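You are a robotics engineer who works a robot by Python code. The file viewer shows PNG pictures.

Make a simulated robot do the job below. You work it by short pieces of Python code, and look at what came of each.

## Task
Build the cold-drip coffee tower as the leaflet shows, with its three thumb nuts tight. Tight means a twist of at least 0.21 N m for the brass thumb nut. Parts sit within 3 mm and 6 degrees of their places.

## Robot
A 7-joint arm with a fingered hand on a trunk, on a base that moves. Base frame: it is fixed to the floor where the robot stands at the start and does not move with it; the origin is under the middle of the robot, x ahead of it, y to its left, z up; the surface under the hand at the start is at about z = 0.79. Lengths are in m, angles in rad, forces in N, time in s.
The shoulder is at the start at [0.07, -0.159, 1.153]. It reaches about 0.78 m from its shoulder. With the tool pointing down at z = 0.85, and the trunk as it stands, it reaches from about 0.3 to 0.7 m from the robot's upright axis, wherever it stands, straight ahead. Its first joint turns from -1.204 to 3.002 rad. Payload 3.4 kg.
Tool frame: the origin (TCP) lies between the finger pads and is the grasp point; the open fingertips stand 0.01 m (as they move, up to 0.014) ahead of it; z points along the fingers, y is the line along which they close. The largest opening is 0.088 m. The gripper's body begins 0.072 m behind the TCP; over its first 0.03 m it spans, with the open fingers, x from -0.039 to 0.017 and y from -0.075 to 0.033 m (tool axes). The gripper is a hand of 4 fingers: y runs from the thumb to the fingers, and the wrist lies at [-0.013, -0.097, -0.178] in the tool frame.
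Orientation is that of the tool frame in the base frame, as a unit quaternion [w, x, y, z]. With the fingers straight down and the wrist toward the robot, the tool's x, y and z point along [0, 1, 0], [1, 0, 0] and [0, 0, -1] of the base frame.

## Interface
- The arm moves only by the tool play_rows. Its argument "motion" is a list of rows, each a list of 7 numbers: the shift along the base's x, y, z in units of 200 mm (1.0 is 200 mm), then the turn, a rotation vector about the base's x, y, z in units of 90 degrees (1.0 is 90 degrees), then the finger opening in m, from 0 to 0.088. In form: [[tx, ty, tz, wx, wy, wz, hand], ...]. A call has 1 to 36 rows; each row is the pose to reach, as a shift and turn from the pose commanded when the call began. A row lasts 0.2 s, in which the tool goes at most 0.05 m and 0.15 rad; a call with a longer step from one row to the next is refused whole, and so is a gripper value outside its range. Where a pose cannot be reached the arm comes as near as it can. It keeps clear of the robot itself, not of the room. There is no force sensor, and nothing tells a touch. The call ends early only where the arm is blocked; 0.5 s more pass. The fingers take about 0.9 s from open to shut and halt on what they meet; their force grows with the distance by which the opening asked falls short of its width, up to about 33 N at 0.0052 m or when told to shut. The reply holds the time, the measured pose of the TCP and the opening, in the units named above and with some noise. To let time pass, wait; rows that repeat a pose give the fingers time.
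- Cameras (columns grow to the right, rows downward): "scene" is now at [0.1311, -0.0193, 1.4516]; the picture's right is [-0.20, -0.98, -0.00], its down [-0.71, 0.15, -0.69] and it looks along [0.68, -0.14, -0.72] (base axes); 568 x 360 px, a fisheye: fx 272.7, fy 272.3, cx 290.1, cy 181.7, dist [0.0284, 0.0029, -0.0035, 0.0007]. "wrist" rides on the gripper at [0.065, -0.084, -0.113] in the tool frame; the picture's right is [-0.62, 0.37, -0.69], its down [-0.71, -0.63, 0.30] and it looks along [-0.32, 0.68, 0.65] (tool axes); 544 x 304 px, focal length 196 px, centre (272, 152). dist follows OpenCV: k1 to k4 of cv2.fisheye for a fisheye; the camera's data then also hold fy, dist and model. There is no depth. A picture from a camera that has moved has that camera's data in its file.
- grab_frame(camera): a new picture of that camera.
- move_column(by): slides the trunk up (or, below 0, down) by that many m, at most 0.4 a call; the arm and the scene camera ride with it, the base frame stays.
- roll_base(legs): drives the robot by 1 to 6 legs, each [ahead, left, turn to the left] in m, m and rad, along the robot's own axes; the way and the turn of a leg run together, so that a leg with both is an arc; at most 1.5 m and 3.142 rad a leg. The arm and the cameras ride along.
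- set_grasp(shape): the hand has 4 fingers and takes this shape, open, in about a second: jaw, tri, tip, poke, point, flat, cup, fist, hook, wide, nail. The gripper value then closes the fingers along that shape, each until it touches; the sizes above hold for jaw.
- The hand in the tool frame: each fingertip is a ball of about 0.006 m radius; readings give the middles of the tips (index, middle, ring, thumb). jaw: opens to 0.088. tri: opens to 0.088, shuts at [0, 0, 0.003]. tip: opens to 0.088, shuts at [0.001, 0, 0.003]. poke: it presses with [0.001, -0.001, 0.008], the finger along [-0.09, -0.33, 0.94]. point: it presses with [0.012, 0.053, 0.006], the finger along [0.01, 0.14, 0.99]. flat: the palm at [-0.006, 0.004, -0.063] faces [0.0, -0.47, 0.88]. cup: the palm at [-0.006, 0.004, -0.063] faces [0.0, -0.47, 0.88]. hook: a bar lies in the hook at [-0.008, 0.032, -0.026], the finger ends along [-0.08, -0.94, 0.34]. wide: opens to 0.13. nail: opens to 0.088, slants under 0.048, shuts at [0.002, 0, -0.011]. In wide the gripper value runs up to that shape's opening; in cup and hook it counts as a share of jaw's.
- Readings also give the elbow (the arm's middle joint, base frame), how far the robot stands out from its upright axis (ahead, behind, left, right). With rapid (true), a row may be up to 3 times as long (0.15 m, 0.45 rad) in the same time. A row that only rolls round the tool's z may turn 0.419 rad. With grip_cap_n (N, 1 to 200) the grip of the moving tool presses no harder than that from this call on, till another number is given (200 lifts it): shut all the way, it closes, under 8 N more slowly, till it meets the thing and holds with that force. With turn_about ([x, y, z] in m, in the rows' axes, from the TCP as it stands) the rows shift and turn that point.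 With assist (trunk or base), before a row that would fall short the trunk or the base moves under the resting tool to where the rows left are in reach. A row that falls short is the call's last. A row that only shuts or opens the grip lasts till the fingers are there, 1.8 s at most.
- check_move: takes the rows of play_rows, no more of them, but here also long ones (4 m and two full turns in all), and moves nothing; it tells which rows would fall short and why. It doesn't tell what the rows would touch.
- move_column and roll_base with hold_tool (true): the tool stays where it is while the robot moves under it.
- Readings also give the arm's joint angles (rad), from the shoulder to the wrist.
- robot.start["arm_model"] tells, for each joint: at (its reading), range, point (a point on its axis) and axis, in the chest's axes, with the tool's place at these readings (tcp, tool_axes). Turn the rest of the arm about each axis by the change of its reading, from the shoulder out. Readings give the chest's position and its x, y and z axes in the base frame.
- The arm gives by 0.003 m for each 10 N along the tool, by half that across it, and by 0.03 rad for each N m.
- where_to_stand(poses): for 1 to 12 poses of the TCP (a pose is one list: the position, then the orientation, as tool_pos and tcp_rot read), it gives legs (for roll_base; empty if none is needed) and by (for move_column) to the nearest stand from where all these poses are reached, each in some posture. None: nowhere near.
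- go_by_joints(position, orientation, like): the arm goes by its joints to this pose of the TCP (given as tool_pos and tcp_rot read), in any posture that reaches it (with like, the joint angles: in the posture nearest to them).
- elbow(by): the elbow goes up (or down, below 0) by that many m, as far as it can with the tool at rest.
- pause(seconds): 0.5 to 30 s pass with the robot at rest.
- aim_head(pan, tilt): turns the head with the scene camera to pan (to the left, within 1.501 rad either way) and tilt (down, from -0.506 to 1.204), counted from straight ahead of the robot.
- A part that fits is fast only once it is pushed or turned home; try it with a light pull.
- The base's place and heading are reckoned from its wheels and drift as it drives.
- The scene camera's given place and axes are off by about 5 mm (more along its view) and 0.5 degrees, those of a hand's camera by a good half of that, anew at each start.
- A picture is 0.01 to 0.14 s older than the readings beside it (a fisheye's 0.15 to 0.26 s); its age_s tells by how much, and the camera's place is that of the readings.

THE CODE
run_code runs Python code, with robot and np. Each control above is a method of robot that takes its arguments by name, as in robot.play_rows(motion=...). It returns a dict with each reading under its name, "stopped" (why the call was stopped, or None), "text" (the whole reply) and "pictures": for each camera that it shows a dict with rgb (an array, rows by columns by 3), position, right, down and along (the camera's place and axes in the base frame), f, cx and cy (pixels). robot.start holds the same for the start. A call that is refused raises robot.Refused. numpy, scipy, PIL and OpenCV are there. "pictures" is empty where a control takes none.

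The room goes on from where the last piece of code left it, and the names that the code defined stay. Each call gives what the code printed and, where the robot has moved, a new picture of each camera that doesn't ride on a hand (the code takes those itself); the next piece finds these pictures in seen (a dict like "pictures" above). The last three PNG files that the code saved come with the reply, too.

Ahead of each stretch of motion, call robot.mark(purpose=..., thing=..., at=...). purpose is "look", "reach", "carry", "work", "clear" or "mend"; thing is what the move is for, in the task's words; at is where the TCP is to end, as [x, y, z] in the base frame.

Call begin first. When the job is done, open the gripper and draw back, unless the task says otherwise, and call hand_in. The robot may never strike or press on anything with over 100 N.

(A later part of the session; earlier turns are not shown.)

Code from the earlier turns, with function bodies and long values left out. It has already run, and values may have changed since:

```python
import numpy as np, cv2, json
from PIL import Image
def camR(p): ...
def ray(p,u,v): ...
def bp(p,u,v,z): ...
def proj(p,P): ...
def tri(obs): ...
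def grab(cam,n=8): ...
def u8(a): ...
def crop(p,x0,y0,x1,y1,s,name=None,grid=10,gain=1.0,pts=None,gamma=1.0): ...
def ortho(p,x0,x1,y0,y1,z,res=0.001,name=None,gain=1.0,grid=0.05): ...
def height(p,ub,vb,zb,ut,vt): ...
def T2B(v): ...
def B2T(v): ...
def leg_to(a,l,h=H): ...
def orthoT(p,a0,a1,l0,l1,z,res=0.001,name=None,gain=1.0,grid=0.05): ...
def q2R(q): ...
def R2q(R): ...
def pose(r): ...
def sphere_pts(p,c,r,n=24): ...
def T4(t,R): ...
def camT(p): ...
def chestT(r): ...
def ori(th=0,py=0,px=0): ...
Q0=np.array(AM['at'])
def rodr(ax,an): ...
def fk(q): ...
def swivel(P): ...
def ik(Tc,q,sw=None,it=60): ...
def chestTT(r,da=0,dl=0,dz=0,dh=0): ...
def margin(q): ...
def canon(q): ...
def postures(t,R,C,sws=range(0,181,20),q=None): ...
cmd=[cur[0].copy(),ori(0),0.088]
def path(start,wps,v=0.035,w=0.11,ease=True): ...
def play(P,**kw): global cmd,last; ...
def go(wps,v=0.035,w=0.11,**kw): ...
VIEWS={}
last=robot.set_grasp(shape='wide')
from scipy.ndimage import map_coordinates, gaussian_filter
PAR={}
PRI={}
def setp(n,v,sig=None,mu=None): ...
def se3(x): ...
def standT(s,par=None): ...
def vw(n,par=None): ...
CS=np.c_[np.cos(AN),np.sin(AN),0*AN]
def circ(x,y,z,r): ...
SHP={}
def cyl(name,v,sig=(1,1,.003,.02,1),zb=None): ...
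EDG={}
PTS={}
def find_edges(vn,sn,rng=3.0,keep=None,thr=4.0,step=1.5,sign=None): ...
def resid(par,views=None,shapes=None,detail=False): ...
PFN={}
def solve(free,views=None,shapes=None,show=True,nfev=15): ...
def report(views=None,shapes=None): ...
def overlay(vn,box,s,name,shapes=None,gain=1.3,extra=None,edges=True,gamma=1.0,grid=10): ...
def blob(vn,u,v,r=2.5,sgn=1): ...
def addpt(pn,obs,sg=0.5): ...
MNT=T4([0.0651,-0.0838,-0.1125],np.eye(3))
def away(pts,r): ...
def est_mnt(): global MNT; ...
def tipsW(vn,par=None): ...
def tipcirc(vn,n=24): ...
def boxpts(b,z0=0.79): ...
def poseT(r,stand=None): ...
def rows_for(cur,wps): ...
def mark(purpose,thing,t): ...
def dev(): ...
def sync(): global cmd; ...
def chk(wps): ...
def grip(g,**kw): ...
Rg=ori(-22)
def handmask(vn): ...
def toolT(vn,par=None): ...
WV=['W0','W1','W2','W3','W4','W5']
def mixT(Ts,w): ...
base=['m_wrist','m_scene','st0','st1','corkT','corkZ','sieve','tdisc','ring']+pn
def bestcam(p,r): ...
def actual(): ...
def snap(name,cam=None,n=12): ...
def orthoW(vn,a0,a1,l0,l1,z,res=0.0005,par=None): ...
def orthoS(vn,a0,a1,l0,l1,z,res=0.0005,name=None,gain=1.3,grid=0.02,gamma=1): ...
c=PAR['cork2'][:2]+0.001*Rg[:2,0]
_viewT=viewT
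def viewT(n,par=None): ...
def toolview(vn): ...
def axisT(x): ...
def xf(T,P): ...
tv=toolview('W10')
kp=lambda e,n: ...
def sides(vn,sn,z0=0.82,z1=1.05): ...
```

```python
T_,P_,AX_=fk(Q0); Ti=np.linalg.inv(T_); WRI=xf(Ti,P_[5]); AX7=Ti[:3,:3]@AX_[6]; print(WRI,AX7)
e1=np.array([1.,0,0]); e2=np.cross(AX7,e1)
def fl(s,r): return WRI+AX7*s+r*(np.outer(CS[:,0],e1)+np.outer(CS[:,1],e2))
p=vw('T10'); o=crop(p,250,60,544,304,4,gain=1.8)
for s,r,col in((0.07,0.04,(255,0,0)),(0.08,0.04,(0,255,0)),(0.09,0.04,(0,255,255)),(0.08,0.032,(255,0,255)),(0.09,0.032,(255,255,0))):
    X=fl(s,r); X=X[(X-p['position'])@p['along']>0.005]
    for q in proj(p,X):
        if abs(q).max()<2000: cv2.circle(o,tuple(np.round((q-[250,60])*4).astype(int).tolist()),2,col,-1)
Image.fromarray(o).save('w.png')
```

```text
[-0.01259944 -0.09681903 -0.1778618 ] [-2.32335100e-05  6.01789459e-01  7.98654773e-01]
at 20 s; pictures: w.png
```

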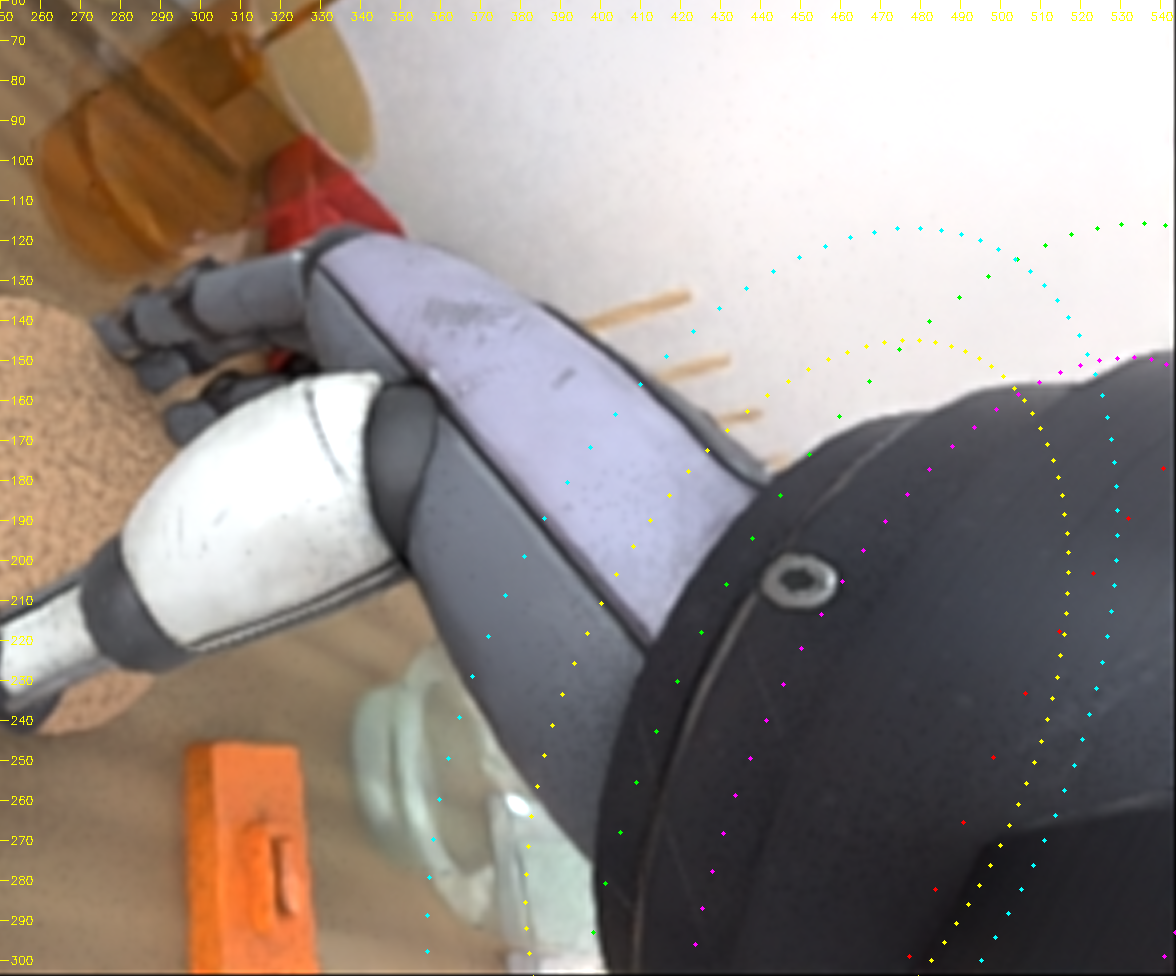

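```python
def caps(a,b,ra,rb=None,n=None):
    a=np.array(a,float); b=np.array(b,float); rb=ra if rb is None else rb; n=n or max(2,int(np.linalg.norm(b-a)/0.006)+1)
    return np.c_[np.linspace(a,b,n),np.linspace(ra,rb,n)]
def hand(g):
    y=g/2+0.006; zt=0.002-max(0,g-0.088)*0.33; out={}
    f=[]
    for x in(0.005,-0.009,-0.0235):
        pip=[x,0.030+0.45*y if g<0.088 else y*0.8+0.012,-0.028+0.05*(0.088-g)]
        f+=[caps([x,y,zt],pip,0.006,0.008),caps(pip,[x,0.024,-0.060],0.008,0.009)]
    out['fing']=np.concatenate(f)
    out['thumb']=np.r_[caps([0,-y,zt],[0,-0.012-0.55*y,-0.042],0.007,0.010),caps([0,-0.012-0.55*y,-0.042],[0.003,-0.018,-0.075],0.012,0.015)]
    out['palm']=np.concatenate([caps([x,0.018,-0.066],[x,-0.04,-0.105],0.014,0.02) for x in(0.002,-0.012,-0.025)])
    out['wrist']=np.r_[caps(WRI+AX7*0.072,WRI+AX7*0.03,0.034),caps(WRI+AX7*0.02,WRI,0.042)]
    cp=MNT[:3,3]-MNT[:3,2]*0.012
    out['cam']=np.r_[[np.r_[cp,0.026]],caps(cp,WRI+AX7*0.055,0.012)]
    return out
OBS={'rodL':(0.5654,-0.0327,0.004,1.073),'rodR':(0.5652,-0.1526,0.004,1.073),'rodB':(0.6563,-0.092,0.004,1.073),
     'berry':(0.648,-0.232,0.036,0.868),'tamper':(0.5586,-0.2193,0.009,0.852),'orange':(0.738,-0.112,0.033,0.862),'green':(0.607,0.03,0.026,0.885),
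     'carafe':(0.742,-0.22,0.036,0.87),'cup':(0.75,-0.365,0.032,0.868),'flask':(0.62,-0.525,0.045,0.88),'table':(0.7,0,0,0.79)}
def clear(t,R,g,extra=None,skip=(),parts=None):
    Hs=hand(g)
    if extra is not None: Hs['held']=extra
    res={}
    for k,S in Hs.items():
        if parts and k not in parts: continue
        X=S[:,:3]@R.T+t
        for o,ob in OBS.items():
            if o in skip: continue
            if o=='table': d=np.where(X[:,0]>0.5-S[:,3],X[:,2]-ob[3],1)
            elif len(ob)==6:
                q=np.maximum(np.array(ob[0::2])-X,X-np.array(ob[1::2])); d=np.linalg.norm(np.maximum(q,0),axis=1)+np.minimum(q.max(1),0)
            else:
                dr=np.hypot(X[:,0]-ob[0],X[:,1]-ob[1])-ob[2]; dz=X[:,2]-ob[3]
                d=np.hypot(np.maximum(dr,0),np.maximum(dz,0))+np.minimum(np.maximum(dr,dz),0)
            res[k,o]=float((d-S[:,3]).min())
    return res
def worst(res,n=4): return [(k[0]+'/'+k[1],round(v*1000,1)) for k,v in sorted(res.items(),key=lambda kv:kv[1])[:n]]
def pathclear(wps,extra=None,skip=(),g=None,n=6,start=None):
    res={}
    for t,R,gg in path(cmd if start is None else start,wps,0.008,0.04):
        for k,v in clear(t,R,gg if g is None else g,extra,skip).items(): res[k]=min(res.get(k,9),v)
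    return worst(res,n)
TC=np.array([0.5963,-0.0923])
def tcp_for(P,R,h): return np.asarray(P,float)-R@np.asarray(h,float)
hc=np.r_[PAR['hcork'][:2],0.008]
for th in(-15,-20,-25,-30):
    print(th,worst(clear(tcp_for(np.r_[TC,0.81],ori(th),hc),ori(th),0.093,skip=['table']),5))
held=np.c_[circ(hc[0],hc[1],0.0055,0.041),np.full(96,0.003)]
R22=ori(-22); g=0.08
wp=[([0.625,-0.345,0.86],R22,g),([0.53,-0.30,0.875],R22,g),([0.487,-0.21,0.875],ori(-16),g),([0.487,-0.13,0.865],ori(-8),g),([0.52,-0.092,0.85],ori(-8),g)]
print(pathclear(wp,held,['table'],0.088),chk(wp))
wp2=[([0.56,-0.09,0.84],ori(-14),g),(tcp_for(np.r_[TC,0.825],R22,hc),R22,g)]
print(pathclear(wp2,held,['table'],0.088,start=wp[-1]),chk(wp+wp2))
```

```text
-15 [('fing/rodB', -1.0), ('palm/rodR', 21.8), ('palm/rodL', 21.8), ('cam/rodL', 23.3), ('wrist/rodL', 23.3)]
-20 [('fing/rodB', 2.8), ('palm/rodL', 18.2), ('cam/rodL', 18.2), ('wrist/rodL', 18.6), ('palm/rodR', 23.4)]
-25 [('fing/rodB', 7.0), ('cam/rodL', 13.2), ('wrist/rodL', 13.8), ('palm/rodL', 14.7), ('thumb/rodL', 24.4)]
-30 [('cam/rodL', 8.5), ('wrist/rodL', 9.0), ('palm/rodL', 11.3), ('fing/rodB', 11.4), ('thumb/rodL', 20.8)]
[('fing/rodR', 10.4), ('fing/cup', 16.6), ('fing/tamper', 18.9), ('held/tamper', 22.2), ('held/rodR', 24.6), ('held/rodL', 27.1)] every row is in reach
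[('fing/rodB', 5.0), ('held/rodL', 11.7), ('held/rodB', 12.0), ('held/rodR', 12.3), ('palm/rodR', 16.1), ('cam/rodL', 16.2)] every row is in reach
at 20 s; pictures: scene
```

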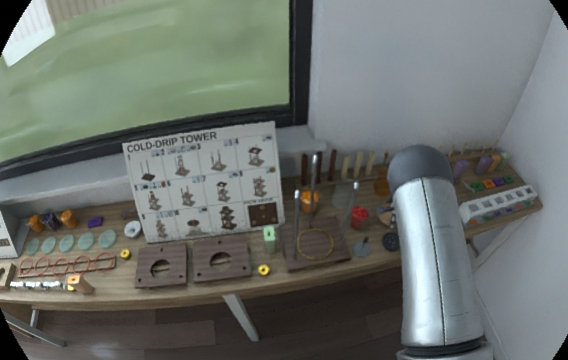

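```python
go(wp,v=0.025); dev(); print(last['fingertips'],last['joint angles'],last['elbow'])
snap('W11'); snap('S11')
tv=toolview('W11')
for rng in(3,1.5):
    find_edges(tv,'hcork',rng,sign=(-1,-0.6,-0.5),keep=kp); solve(['hcork'],views=[tv],show=rng<2)
overlay('W11',(0,0,544,304),3,'w.png',shapes=['rodL','rodR','rodB','ring'],gain=1.4,grid=20);
```

```text
t 23.9 pos [ 0.52   -0.0914  0.8495] err mm [-0.   0.6 -0.5] mrad [-2.  1.  0.] open 0.0845 stopped None
  actual [ 0.5196 -0.0921  0.8496] dev mm [-0.4 -0.1 -0.4] mrad [-1.5  0.9  0.7]
[[0.0052, 0.0487, 0.0014], [-0.0094, 0.0487, 0.003], [-0.0225, 0.0444, 0.0001], [-0.0006, -0.0465, 0.0033]] [2.299, -0.239, -0.093, 2.32, -0.052, 0.646, 0.377] [0.3624, -0.1499, 1.3138]
hcork [-0.0015  0.0024  0.0033 -0.0074  0.0267] sd [ 0.2  0.3  0.3  9.6 12.2]
cost 4 n 112
at 24 s; pictures: scene, w.png
```

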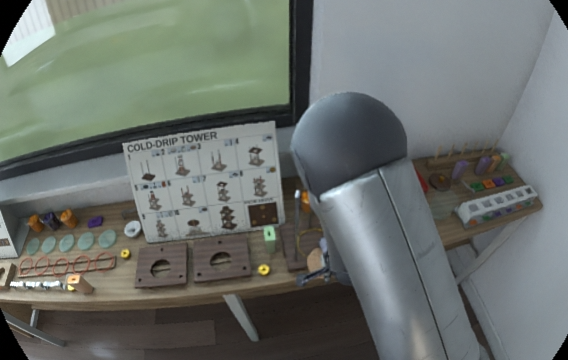

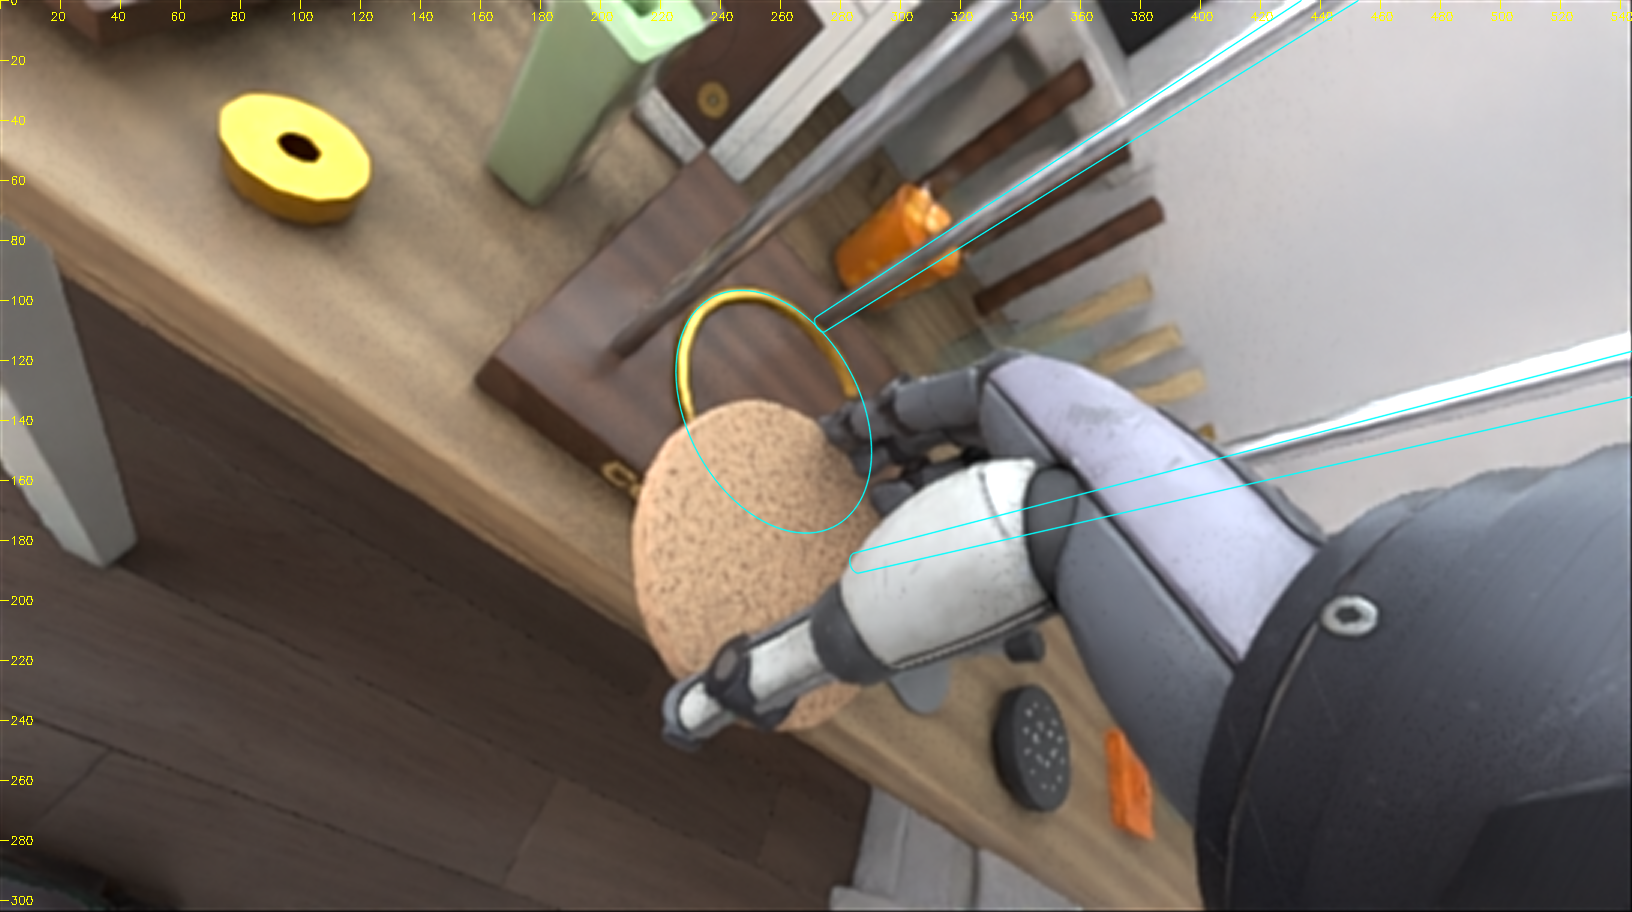

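```python
_proj=proj
def proj(p,P):
    uv=_proj(p,P)
    return uv
def shape_uv(p,X):
    if p.get('model')!='fisheye': X=X[(X-p['position'])@p['along']>0.015]
    return _proj(p,X)
import inspect
def resid(par,views=None,shapes=None,detail=False):
    out={}; V={}; Sx={}
    for (vn,sn),(e,n) in EDG.items():
        if (views and vn not in views) or (shapes and sn not in shapes) or not len(e): continue
        if vn not in V: V[vn]=vw(vn,par)
        if sn not in Sx: Sx[sn]=SHP[sn][1](par)
        X=Sx[sn]
        if (vn,sn) in CLIP: X=X[CLIP[vn,sn]]
        uv=_proj(V[vn],X)
        if sn in LINE:   # straight edges: distance to the outline polygon, found by the edge point's own place
            h=cv2.convexHull(uv.astype(np.float32),returnPoints=False)[:,0]; A=uv[h]; B=np.roll(A,-1,0); D=B-A; L2=(D*D).sum(1)+1e-12
            t=np.clip(((e[:,None]-A)*D).sum(2)/L2,0,1); Q=e[:,None]-A-t[...,None]*D; dist=np.linalg.norm(Q,axis=2)
            N=np.c_[D[:,1],-D[:,0]]/np.sqrt(L2)[:,None]; N*=np.sign(((A+B)/2-uv.mean(0))[:,0]*N[:,0]+((A+B)/2-uv.mean(0))[:,1]*N[:,1])[:,None]
            i=np.argmin(dist+1e3*(n@N.T<0.6),1); r=(Q[np.arange(len(e)),i]*N[i]).sum(1)
        else: r=np.sum(e*n,1)-(n@uv.T).max(1)
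        out[vn,sn]=r*(1 if detail else min(1,(20/len(e))**0.5)/0.4)
    for (vn,pn),(u,sg) in PTS.items():
        if (views and vn not in views) or (shapes and pn not in shapes): continue
        if vn not in V: V[vn]=vw(vn,par)
        X=PFN[pn](par,vn) if pn in PFN else par[pn]
        out[vn,pn]=(u-_proj(V[vn],X))*(1 if detail else 1/sg)
    return out
CLIP={}; LINE={'rodL','rodR','rodB','board'}
def visible(p,X):
    if p.get('model')=='fisheye': return np.ones(len(X),bool)
    d=(X-p['position'])@p['along']; uv=_proj(p,X); return (d>0.012)&(abs(uv-[272,152]).max(1)<900)
def find_edges(vn,sn,rng=3.0,keep=None,thr=4.0,step=1.5,sign=None,sm=0.7):
    p=vw(vn); X=SHP[sn][1](PAR); m=visible(p,X); EDG.pop((vn,sn),None)
    if m.sum()<3: return 0
    CLIP[vn,sn]=m; uv=_proj(p,X[m]).astype(np.float32)
    h=cv2.convexHull(uv,clockwise=False)[:,0].astype(float); h=np.r_[h,h[:1]]
    s=np.r_[0,np.cumsum(np.linalg.norm(np.diff(h,axis=0),axis=1))]; x=np.arange(0,s[-1],step)
    f=lambda x:np.c_[np.interp(x%s[-1],s,h[:,0]),np.interp(x%s[-1],s,h[:,1])]
    c=f(x); t=f(x+1)-f(x-1); t/=np.linalg.norm(t,axis=1)[:,None]; n=np.c_[t[:,1],-t[:,0]]
    if np.mean(np.sum(n*(c-c.mean(0)),1))<0: n=-n
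    im=p['rgb']; Hh,Ww=im.shape[:2]
    ok=(c[:,0]>1)&(c[:,0]<Ww-2)&(c[:,1]>1)&(c[:,1]<Hh-2); c,t,n=c[ok],t[ok],n[ok]
    if not len(c): return 0
    d=np.arange(-rng-0.5,rng+0.51,0.125); prof=0
    for o in(-sm,0,sm):
        X=c[:,None]+n[:,None]*d[None,:,None]+t[:,None]*o
        prof=prof+np.stack([map_coordinates(im[...,k],[X[...,1],X[...,0]],order=3,mode='nearest') for k in range(3)],-1)/3
    g=prof[:,8:]-prof[:,:-8]; dd=d[4:-4]
    G=np.linalg.norm(g,axis=2) if sign is None else g@np.array(sign,float)/np.linalg.norm(sign)
    i=np.argmax(G*np.exp(-0.5*(dd/(1.5*rng))**2),1); m=G[np.arange(len(c)),i]
    e=c+n*dd[i][:,None]
    ok=(m>thr)&(i>0)&(i<len(dd)-1)&(e[:,0]>2)&(e[:,0]<Ww-3)&(e[:,1]>2)&(e[:,1]<Hh-3)
    if keep is not None: ok&=keep(e,n)
    EDG[vn,sn]=(e[ok],n[ok]); return ok.sum()
def overlay(vn,box,s,name,shapes=None,gain=1.3,extra=None,edges=True,gamma=1.0,grid=10):
    p=vw(vn); o=crop(p,*box,s,gain=gain,gamma=gamma,grid=grid); x0,y0=box[:2]
    for sn in (SHP if shapes is None else shapes):
        X=SHP[sn][1](PAR); X=X[visible(p,X)]
        if len(X)<3: continue
        uv=(_proj(p,X)-[x0,y0])*s; h=cv2.convexHull(uv.astype(np.float32))
        cv2.polylines(o,[np.round(h*16).astype(np.int32)],True,(0,255,255),1,cv2.LINE_AA,4)
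        if edges and (vn,sn) in EDG:
            for q in EDG[vn,sn][0]: cv2.circle(o,tuple(np.round((q-[x0,y0])*s).astype(int).tolist()),1,(255,0,255),-1)
    if extra is not None:
        X=np.array(extra).reshape(-1,3)
        for q in _proj(p,X[visible(p,X)]): cv2.circle(o,tuple(np.round((q-[x0,y0])*s).astype(int).tolist()),1,(0,255,0),-1)
    if name: Image.fromarray(o).save(name)
    return o
CS2=CS[::4]
def rodpts(x,tl=(0,0)):
    return np.concatenate([CS2*x[4]+[x[0]+tl[0]*(z-0.81),x[1]+tl[1]*(z-0.81),z] for z in np.linspace(x[2],x[3],14)])
for n in('rodL','rodR','rodB'): SHP[n]=([n],lambda par,n=n:rodpts(par[n])); PAR[n][4]=0.004
PAR['rodR'][0]=0.567; PAR['rodL'][0]=0.567
overlay('W11',(180,0,544,200),4.5,'w.png',shapes=['rodL','rodR','rodB','ring'],gain=1.1,grid=20)
T=toolT('W11'); Hs=np.concatenate(list(hand(0.086).values()))
overlay('S11',(280,220,360,300),10,'s.png',shapes=[],extra=xf(T,[MNT[:3,3]]),gain=1.5);
```

```text
at 24 s; pictures: w.png, s.png
```

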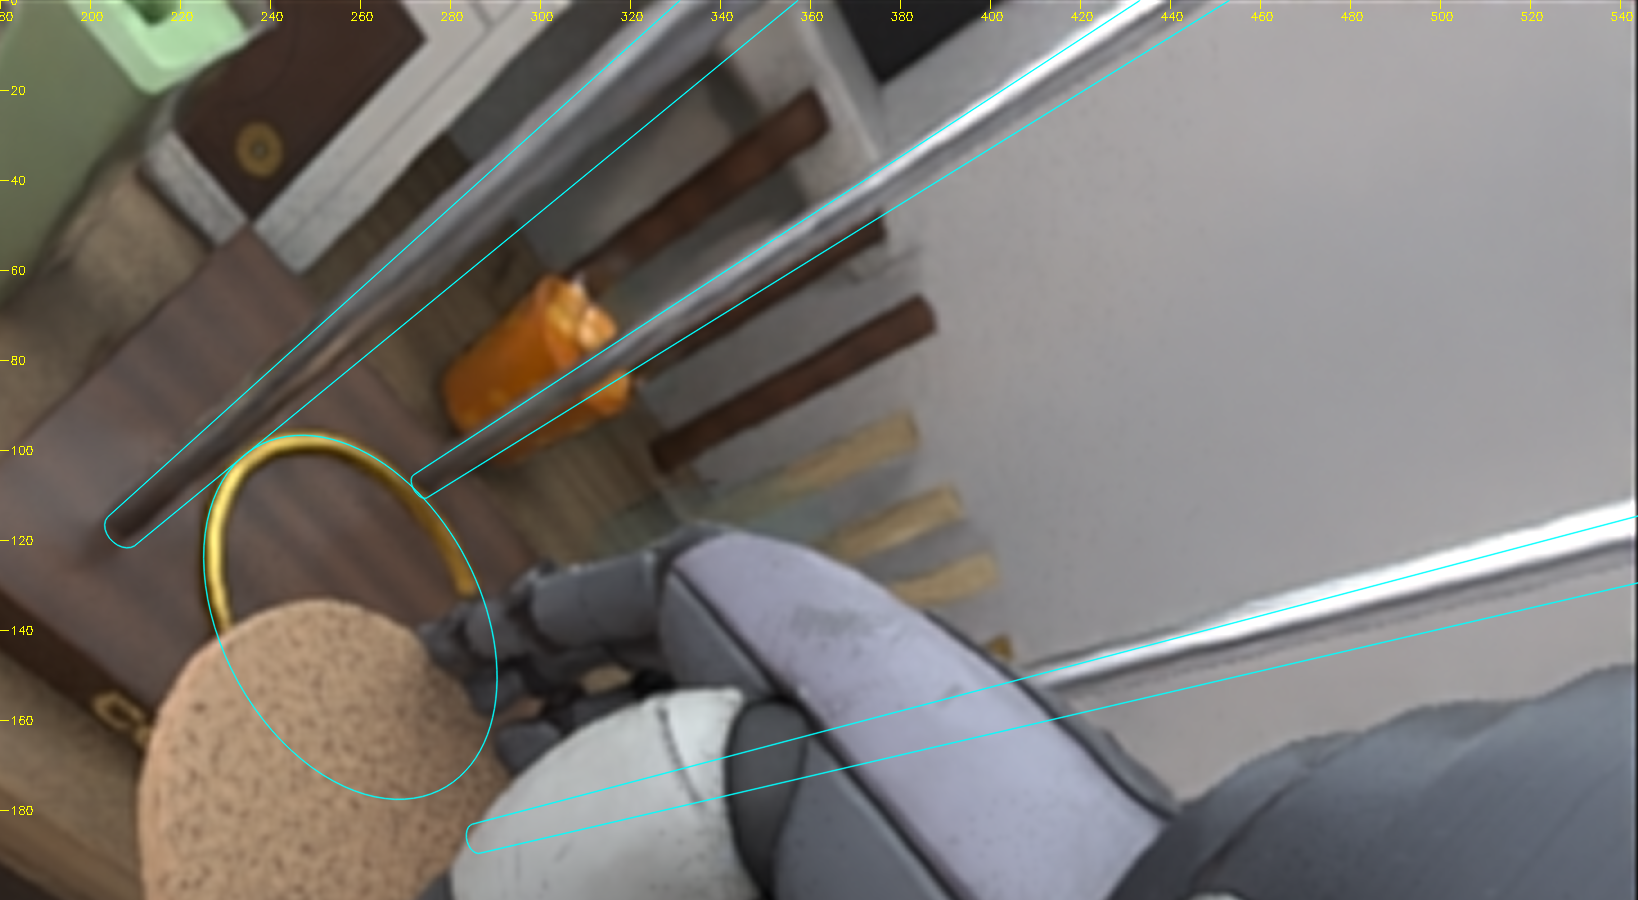

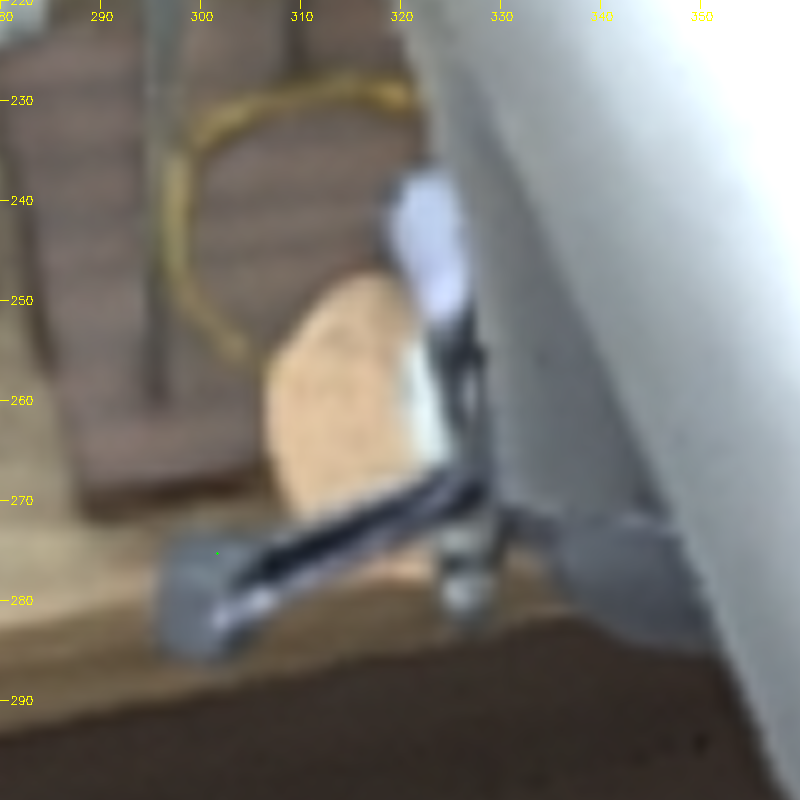

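```python
for n in('rodL','rodR','rodB'): PAR[n][4]=0.003; PRI[n][0][4]=0.003
PAR['rodR'][0]=0.569; PAR['rodL'][0]=0.568
for k in[k for k in EDG if k[1].startswith('rod') and k[0][0]=='S']: EDG.pop(k)
def both(*fs): return lambda e,n: np.all([f(e,n) for f in fs],0)
RODS=['rodL','rodR','rodB']
for rng in(2.5,1.3):
    find_edges('W11','rodL',rng,keep=lambda e,n:(e[:,0]>212)); find_edges('W11','rodB',rng,keep=lambda e,n:(e[:,0]>278)); find_edges('W11','rodR',rng,keep=lambda e,n:(e[:,0]>425),sign=None)
    find_edges('W11','ring',rng,sign=(-0.7,-0.8,0.6),keep=lambda e,n:e[:,1]<131); find_edges('W11','sieve',rng,sign=(1,0.7,0.3))
    for n in RODS:
        find_edges('W0',n,1.3,keep=sides('W0',n,0.82,0.96),thr=8)
        for v in('S0','S1','S2'): find_edges(v,n,1.2,keep=sides(v,n,0.9,1.05),thr=8)
    solve(base+RODS+['n_'+v for v in WV+['W6','W7','W11']],show=['m_wrist','m_scene','ring','n_W11']+RODS if rng<2 else False,nfev=4)
report(views=['W11','W0'],shapes=RODS+['ring','sieve'])
overlay('W11',(180,0,544,200),4.5,'w.png',shapes=['rodL','rodR','rodB','ring'],gain=1.1,grid=20);
```

```text
m_wrist [-0.0001  0.0018 -0.0037 -0.0027  0.0001  0.0008] sd [0.2 0.3 0.2 1.5 1.  1.1]
m_scene [-0.0005  0.0001  0.0101  0.0065 -0.0011  0.0006] sd [1.  2.  1.1 2.4 1.6 1.4]
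ring [ 0.5982 -0.0922  0.813   0.0494] sd [0.4 0.3 0.5 0.1]
rodL [ 0.5692 -0.0334  0.807   1.0713  0.0024] sd [0.6 0.3 1.  2.  0. ]
rodR [ 0.5681 -0.1528  0.807   1.071   0.0033] sd [0.4 0.3 1.  2.  0.1]
rodB [ 0.6576 -0.0929  0.807   1.0715  0.0031] sd [0.5 0.3 1.  2.  0.1]
n_W11 [ 0.0004  0.0003 -0.0005  0.0016  0.0005 -0.0005] sd [0.3 0.3 0.3 0.9 1.  0.9]
cost 776 n 4204
('W0', 'sieve') 66 mean -0.02 mad 0.19; ('W0', 'ring') 102 mean 0.06 mad 0.16; ('W11', 'rodL') 206 mean -0.18 mad 0.26; ('W11', 'rodB') 183 mean -0.23 mad 0.26; ('W11', 'rodR') 104 mean -0.06 mad 0.13; ('W11', 'ring') 68 mean -0.11 mad 0.12; ('W11', 'sieve') 75 mean 0.18 mad 0.31; ('W0', 'rodL') 10 mean 0.01 mad 0.19; ('W0', 'rodR') 78 mean 0.10 mad 0.21; ('W0', 'rodB') 65 mean 0.24 mad 0.28;
at 24 s; pictures: w.png
```

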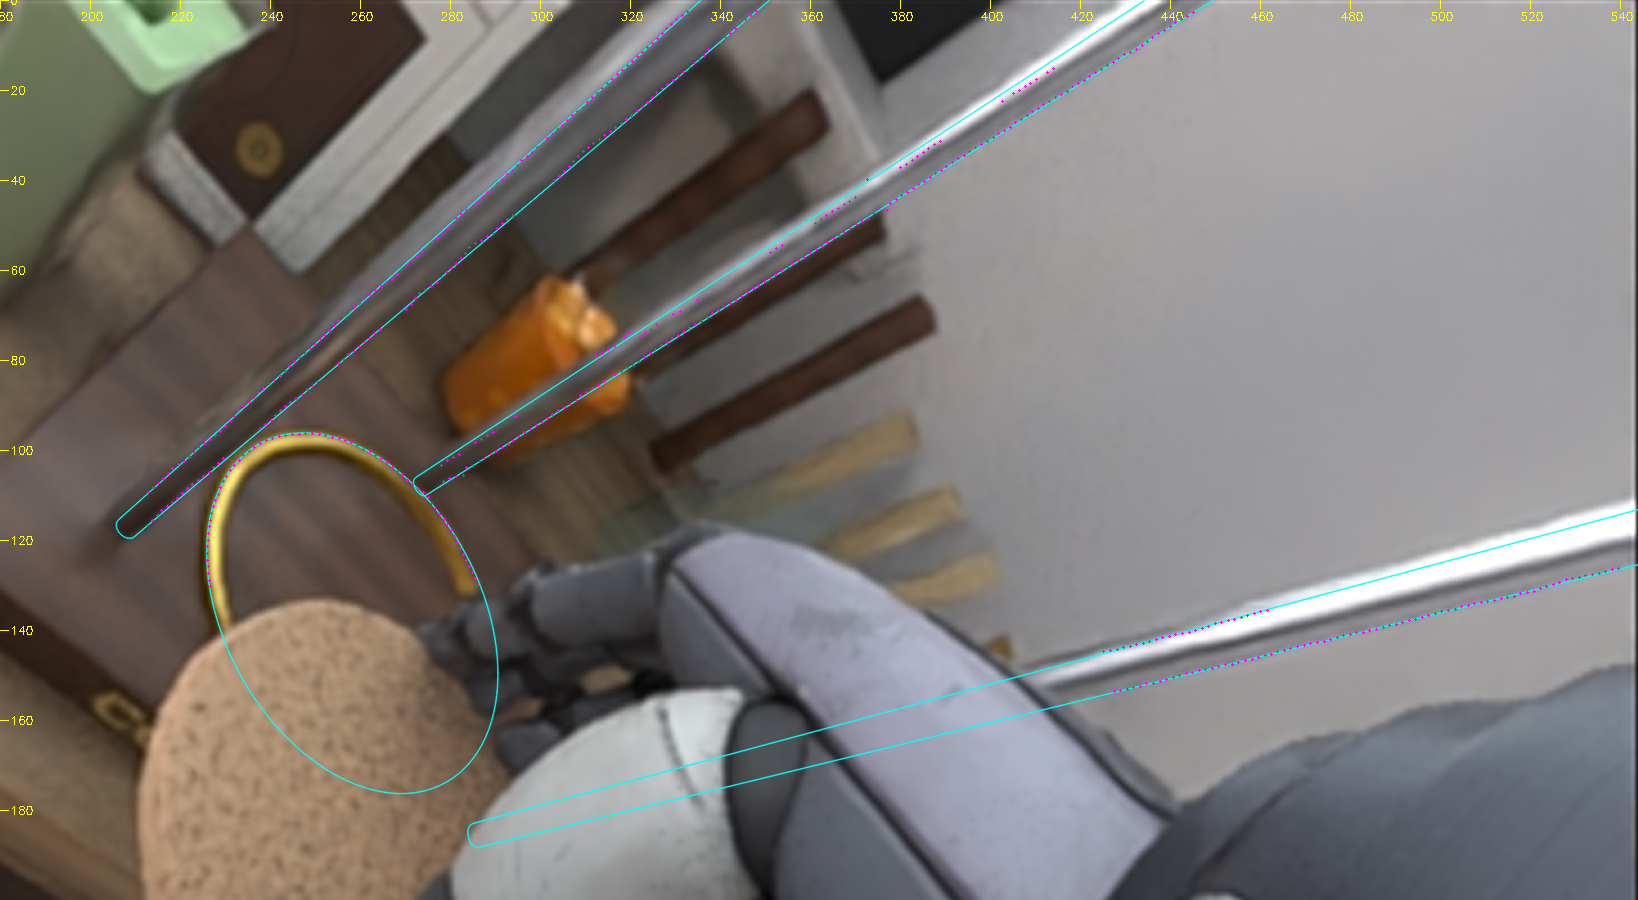

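```python
TC=np.array([0.598,-0.0923])
for n,xy in(('rodL',(0.568,-0.0323)),('rodR',(0.568,-0.1523)),('rodB',(0.658,-0.0923))):
    PAR[n][:]=[*xy,0.81,1.071,0.004]; PRI[n]=(PAR[n].copy(),np.array([1,1,.001,.002,.00005])); OBS[n]=(*xy,0.004,1.073)
for k in[k for k in EDG if k[1].startswith('rod')]: EDG.pop(k)
sync()
R25=ori(-25); hc=np.r_[PAR['hcork'][:2],0.008]
go([([0.56,-0.09,0.842],ori(-15),g),(tcp_for(np.r_[TC,0.821],R25,hc),R25,g)],v=0.018,w=0.07); dev(); print(last['fingertips'])
snap('W12')
overlay('W12',(120,0,420,304),4.5,'w.png',shapes=['rodL','rodR','rodB','ring'],gain=1.2,grid=20);
```

```text
actual [ 0.5196 -0.0921  0.8496] dev mm [-0.4 -0.1 -0.4] mrad [-1.5  0.9  0.7]
t 26.3 pos [ 0.5967 -0.0895  0.8278] err mm [ 0.2  0.4 -1.2] mrad [ 3. -3. -1.] open 0.0845 stopped None
  actual [ 0.5963 -0.0902  0.8275] dev mm [-0.3 -0.3 -1.5] mrad [ 1.9 -1.6 -1.2]
[[0.0052, 0.0487, 0.0014], [-0.0095, 0.0484, 0.0021], [-0.0233, 0.0448, 0.0004], [0.0, -0.0449, 0.0025]]
at 26 s; pictures: scene, w.png
```

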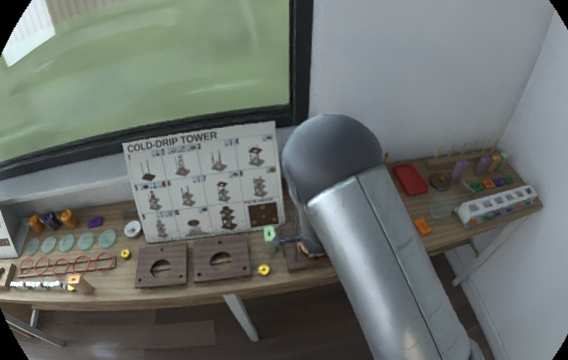

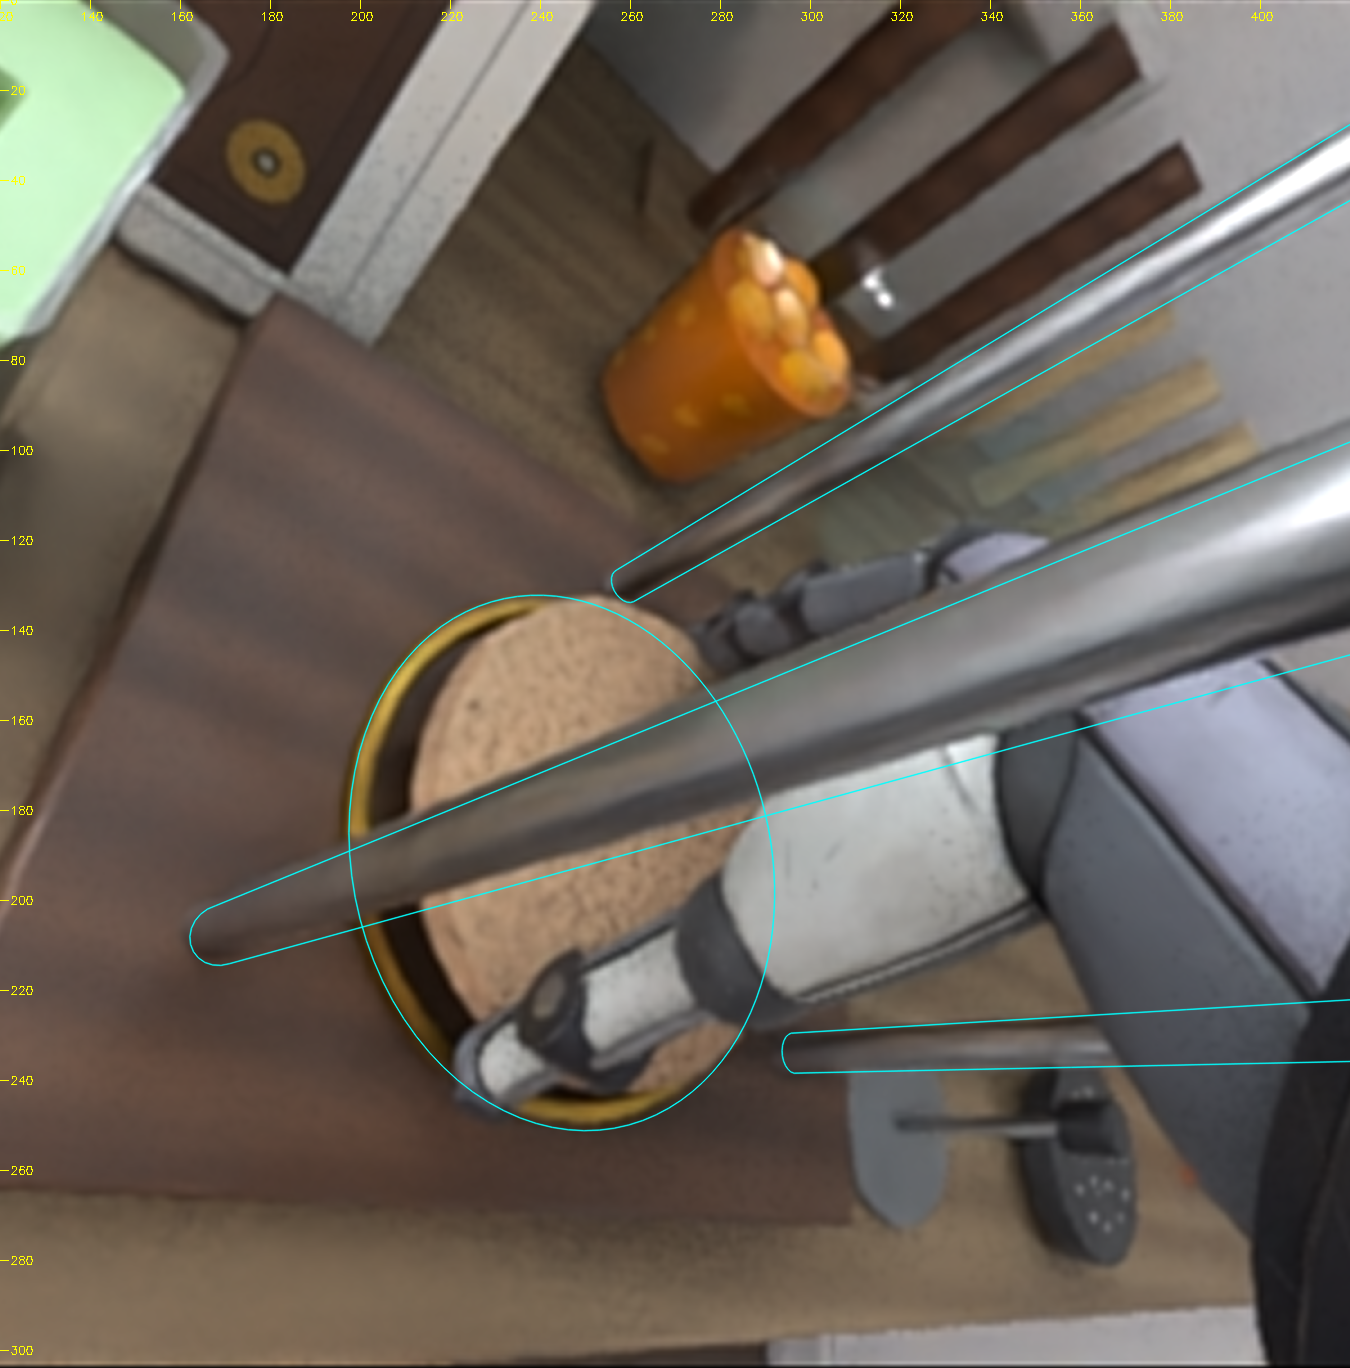

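```python
sync()
P0=tcp_for(np.r_[TC,0.8135],R25,hc)
go([(P0,R25,g)],v=0.004); dev(); print(last['fingertips'])
mark('clear','cork mat',[0.5,-0.11,0.88])
grip(0.094,grip_cap_n=200); dev(); print(last['fingertips'])
go([(P0+[-0.004,0,0.02],ori(-24),0.094)],v=0.012)
snap('W13')
setp('cork3',[*TC,0.815,0.0438],[1,1,.002,.0002]); SHP['cork3']=(['cork3'],lambda par:circ(*par['cork3']))
overlay('W13',(150,100,330,280),6,'w.png',shapes=['cork3','ring'],gain=1.4,grid=20);
```

```text
actual [ 0.5963 -0.0902  0.8275] dev mm [-0.3 -0.3 -1.5] mrad [ 1.9 -1.6 -1.2]
t 27.1 pos [ 0.5975 -0.0903  0.8231] err mm [ 1.  -0.4  1.6] mrad [-7.  2. -1.] open 0.0845 stopped None
  actual [ 0.5969 -0.0908  0.8222] dev mm [ 0.3 -0.9  0.7] mrad [-6.9  1.8 -1.6]
[[0.0052, 0.0487, 0.0014], [-0.0095, 0.0484, 0.0021], [-0.0233, 0.0448, 0.0004], [0.0, -0.0449, 0.0025]]
t 28.3 pos [ 0.5973 -0.0905  0.8232] err mm [ 0.8 -0.6  1.7] mrad [-7.  2. -1.] open 0.0925 stopped None
  actual [ 0.5968 -0.0909  0.8223] dev mm [ 0.2 -1.   0.8] mrad [-7.   1.6 -1.6]
[[0.0052, 0.0487, 0.0014], [-0.0089, 0.0538, 0.0009], [-0.0233, 0.0532, -0.0016], [0.0019, -0.0519, 0.0002]]
t 29.3 pos [ 0.5925 -0.0892  0.8442] err mm [-0.1  0.7  2.7] mrad [-8.  3. -2.] open 0.0931 stopped None
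at 29 s; pictures: scene, w.png
```

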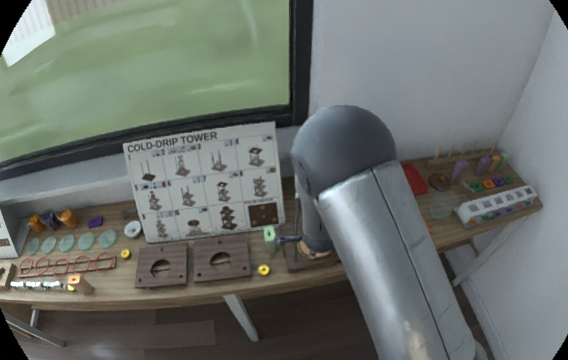

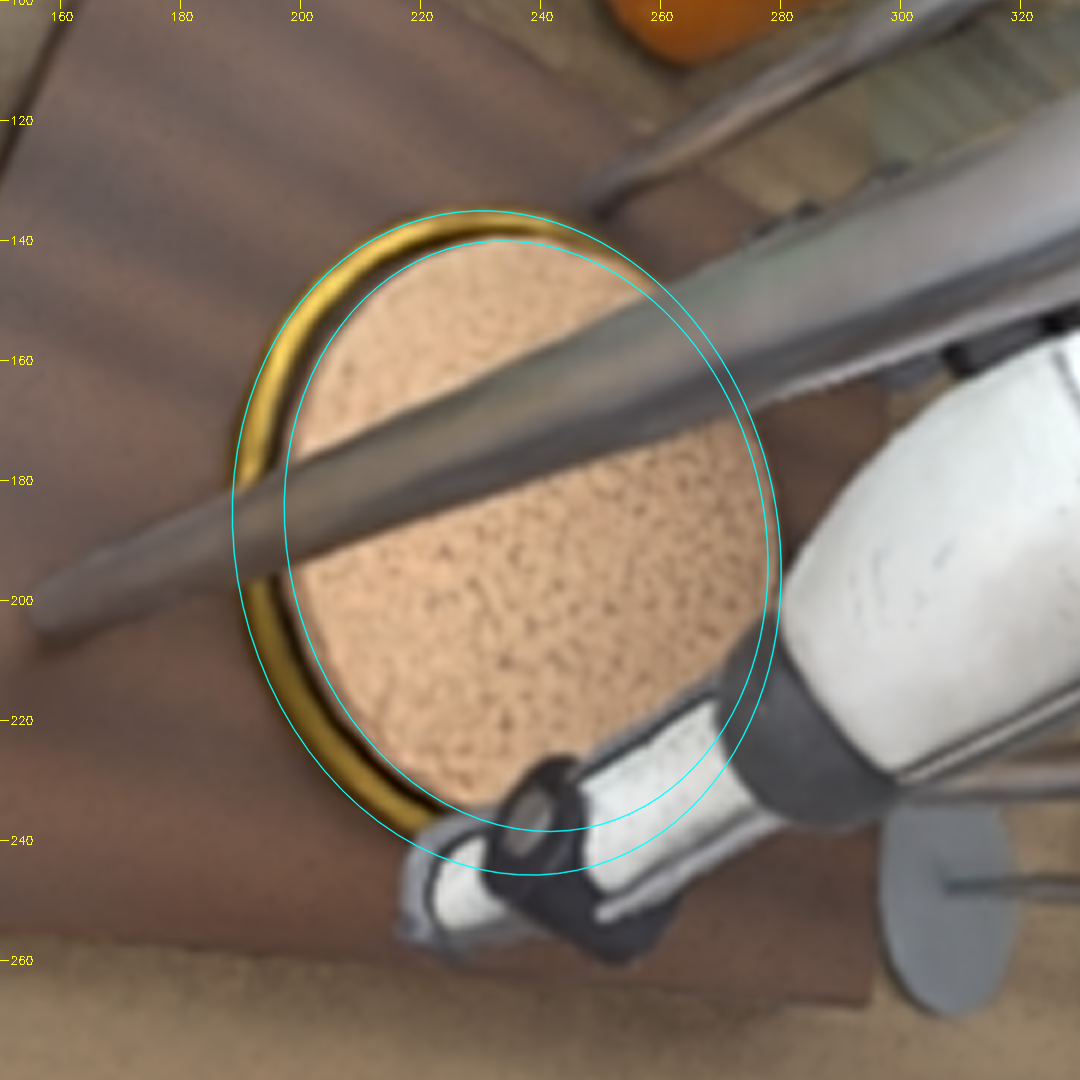

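```python
setp('cork3',[*TC,0.816,0,0],[1,1,.004,.05,.05]); SHP['cork3']=(['cork3'],lambda par:xf(axisT(par['cork3']),circ(0,0,0,0.0438)))
def notrod(e,n):
    x,y=e[:,0],e[:,1]; top=179-(x-198)*0.48; bot=195-(x-198)*0.33
    return ((y<top-2)|(y>bot+2))&(y<233)&~((x>245)&(y>203))
for rng in(3,1.5):
    find_edges('W13','cork3',rng,sign=(-1,-1,-1),keep=notrod); find_edges('W13','ring',rng,sign=(-0.7,-0.8,0.6),keep=both(notrod,lambda e,n:e[:,0]<240))
    solve(['cork3','n_W13'],views=['W13'],show=['cork3','n_W13'] if rng<2 else False)
report(views=['W13'])
overlay('W13',(150,100,330,280),6,'w.png',shapes=['cork3','ring'],gain=1.4,grid=20)
def enh(vn,box,s,extra=None,shapes=[]):
    p=vw(vn); im=p['rgb']; x0,y0,x1,y1=box; sub=im[y0:y1,x0:x1]; lo=np.percentile(sub,2); hi=np.percentile(sub,97)
    old=VIEWS[vn]['rgb']; VIEWS[vn]['rgb']=np.clip((im-lo)/(hi-lo)*255,0,255)
    try: o=overlay(vn,box,s,None,shapes=shapes,gain=1.0,extra=extra)
    finally: VIEWS[vn]['rgb']=old
    return o
def hcat(os,name):
    h=max(o.shape[0] for o in os); Image.fromarray(np.hstack([np.pad(o,((0,h-o.shape[0]),(0,4),(0,0))) for o in os])).save(name)
hcat([enh('W2',(110,15,180,90),8),enh('W3',(110,22,195,110),7),enh('W4',(80,0,200,110),5.5)],'c.png')
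hcat([enh('W0',(200,75,250,122),11),enh('S1',(332,198,375,243),12),enh('S0',(370,168,408,208),13)],'c2.png')
```

```text
cork3 [ 0.598  -0.0923  0.8142 -0.0413 -0.0636] sd [ 0.5  0.4  1.  10.2 13.1]
n_W13 [-0.0003  0.0002 -0.0006 -0.0003 -0.0006  0.0003] sd [0.2 0.2 0.3 1.1 1.1 1.2]
cost 24 n 199
('W13', 'cork3') 109 mean 0.02 mad 0.18; ('W13', 'ring') 79 mean -0.08 mad 0.16;
at 29 s; pictures: w.png, c.png, c2.png
```

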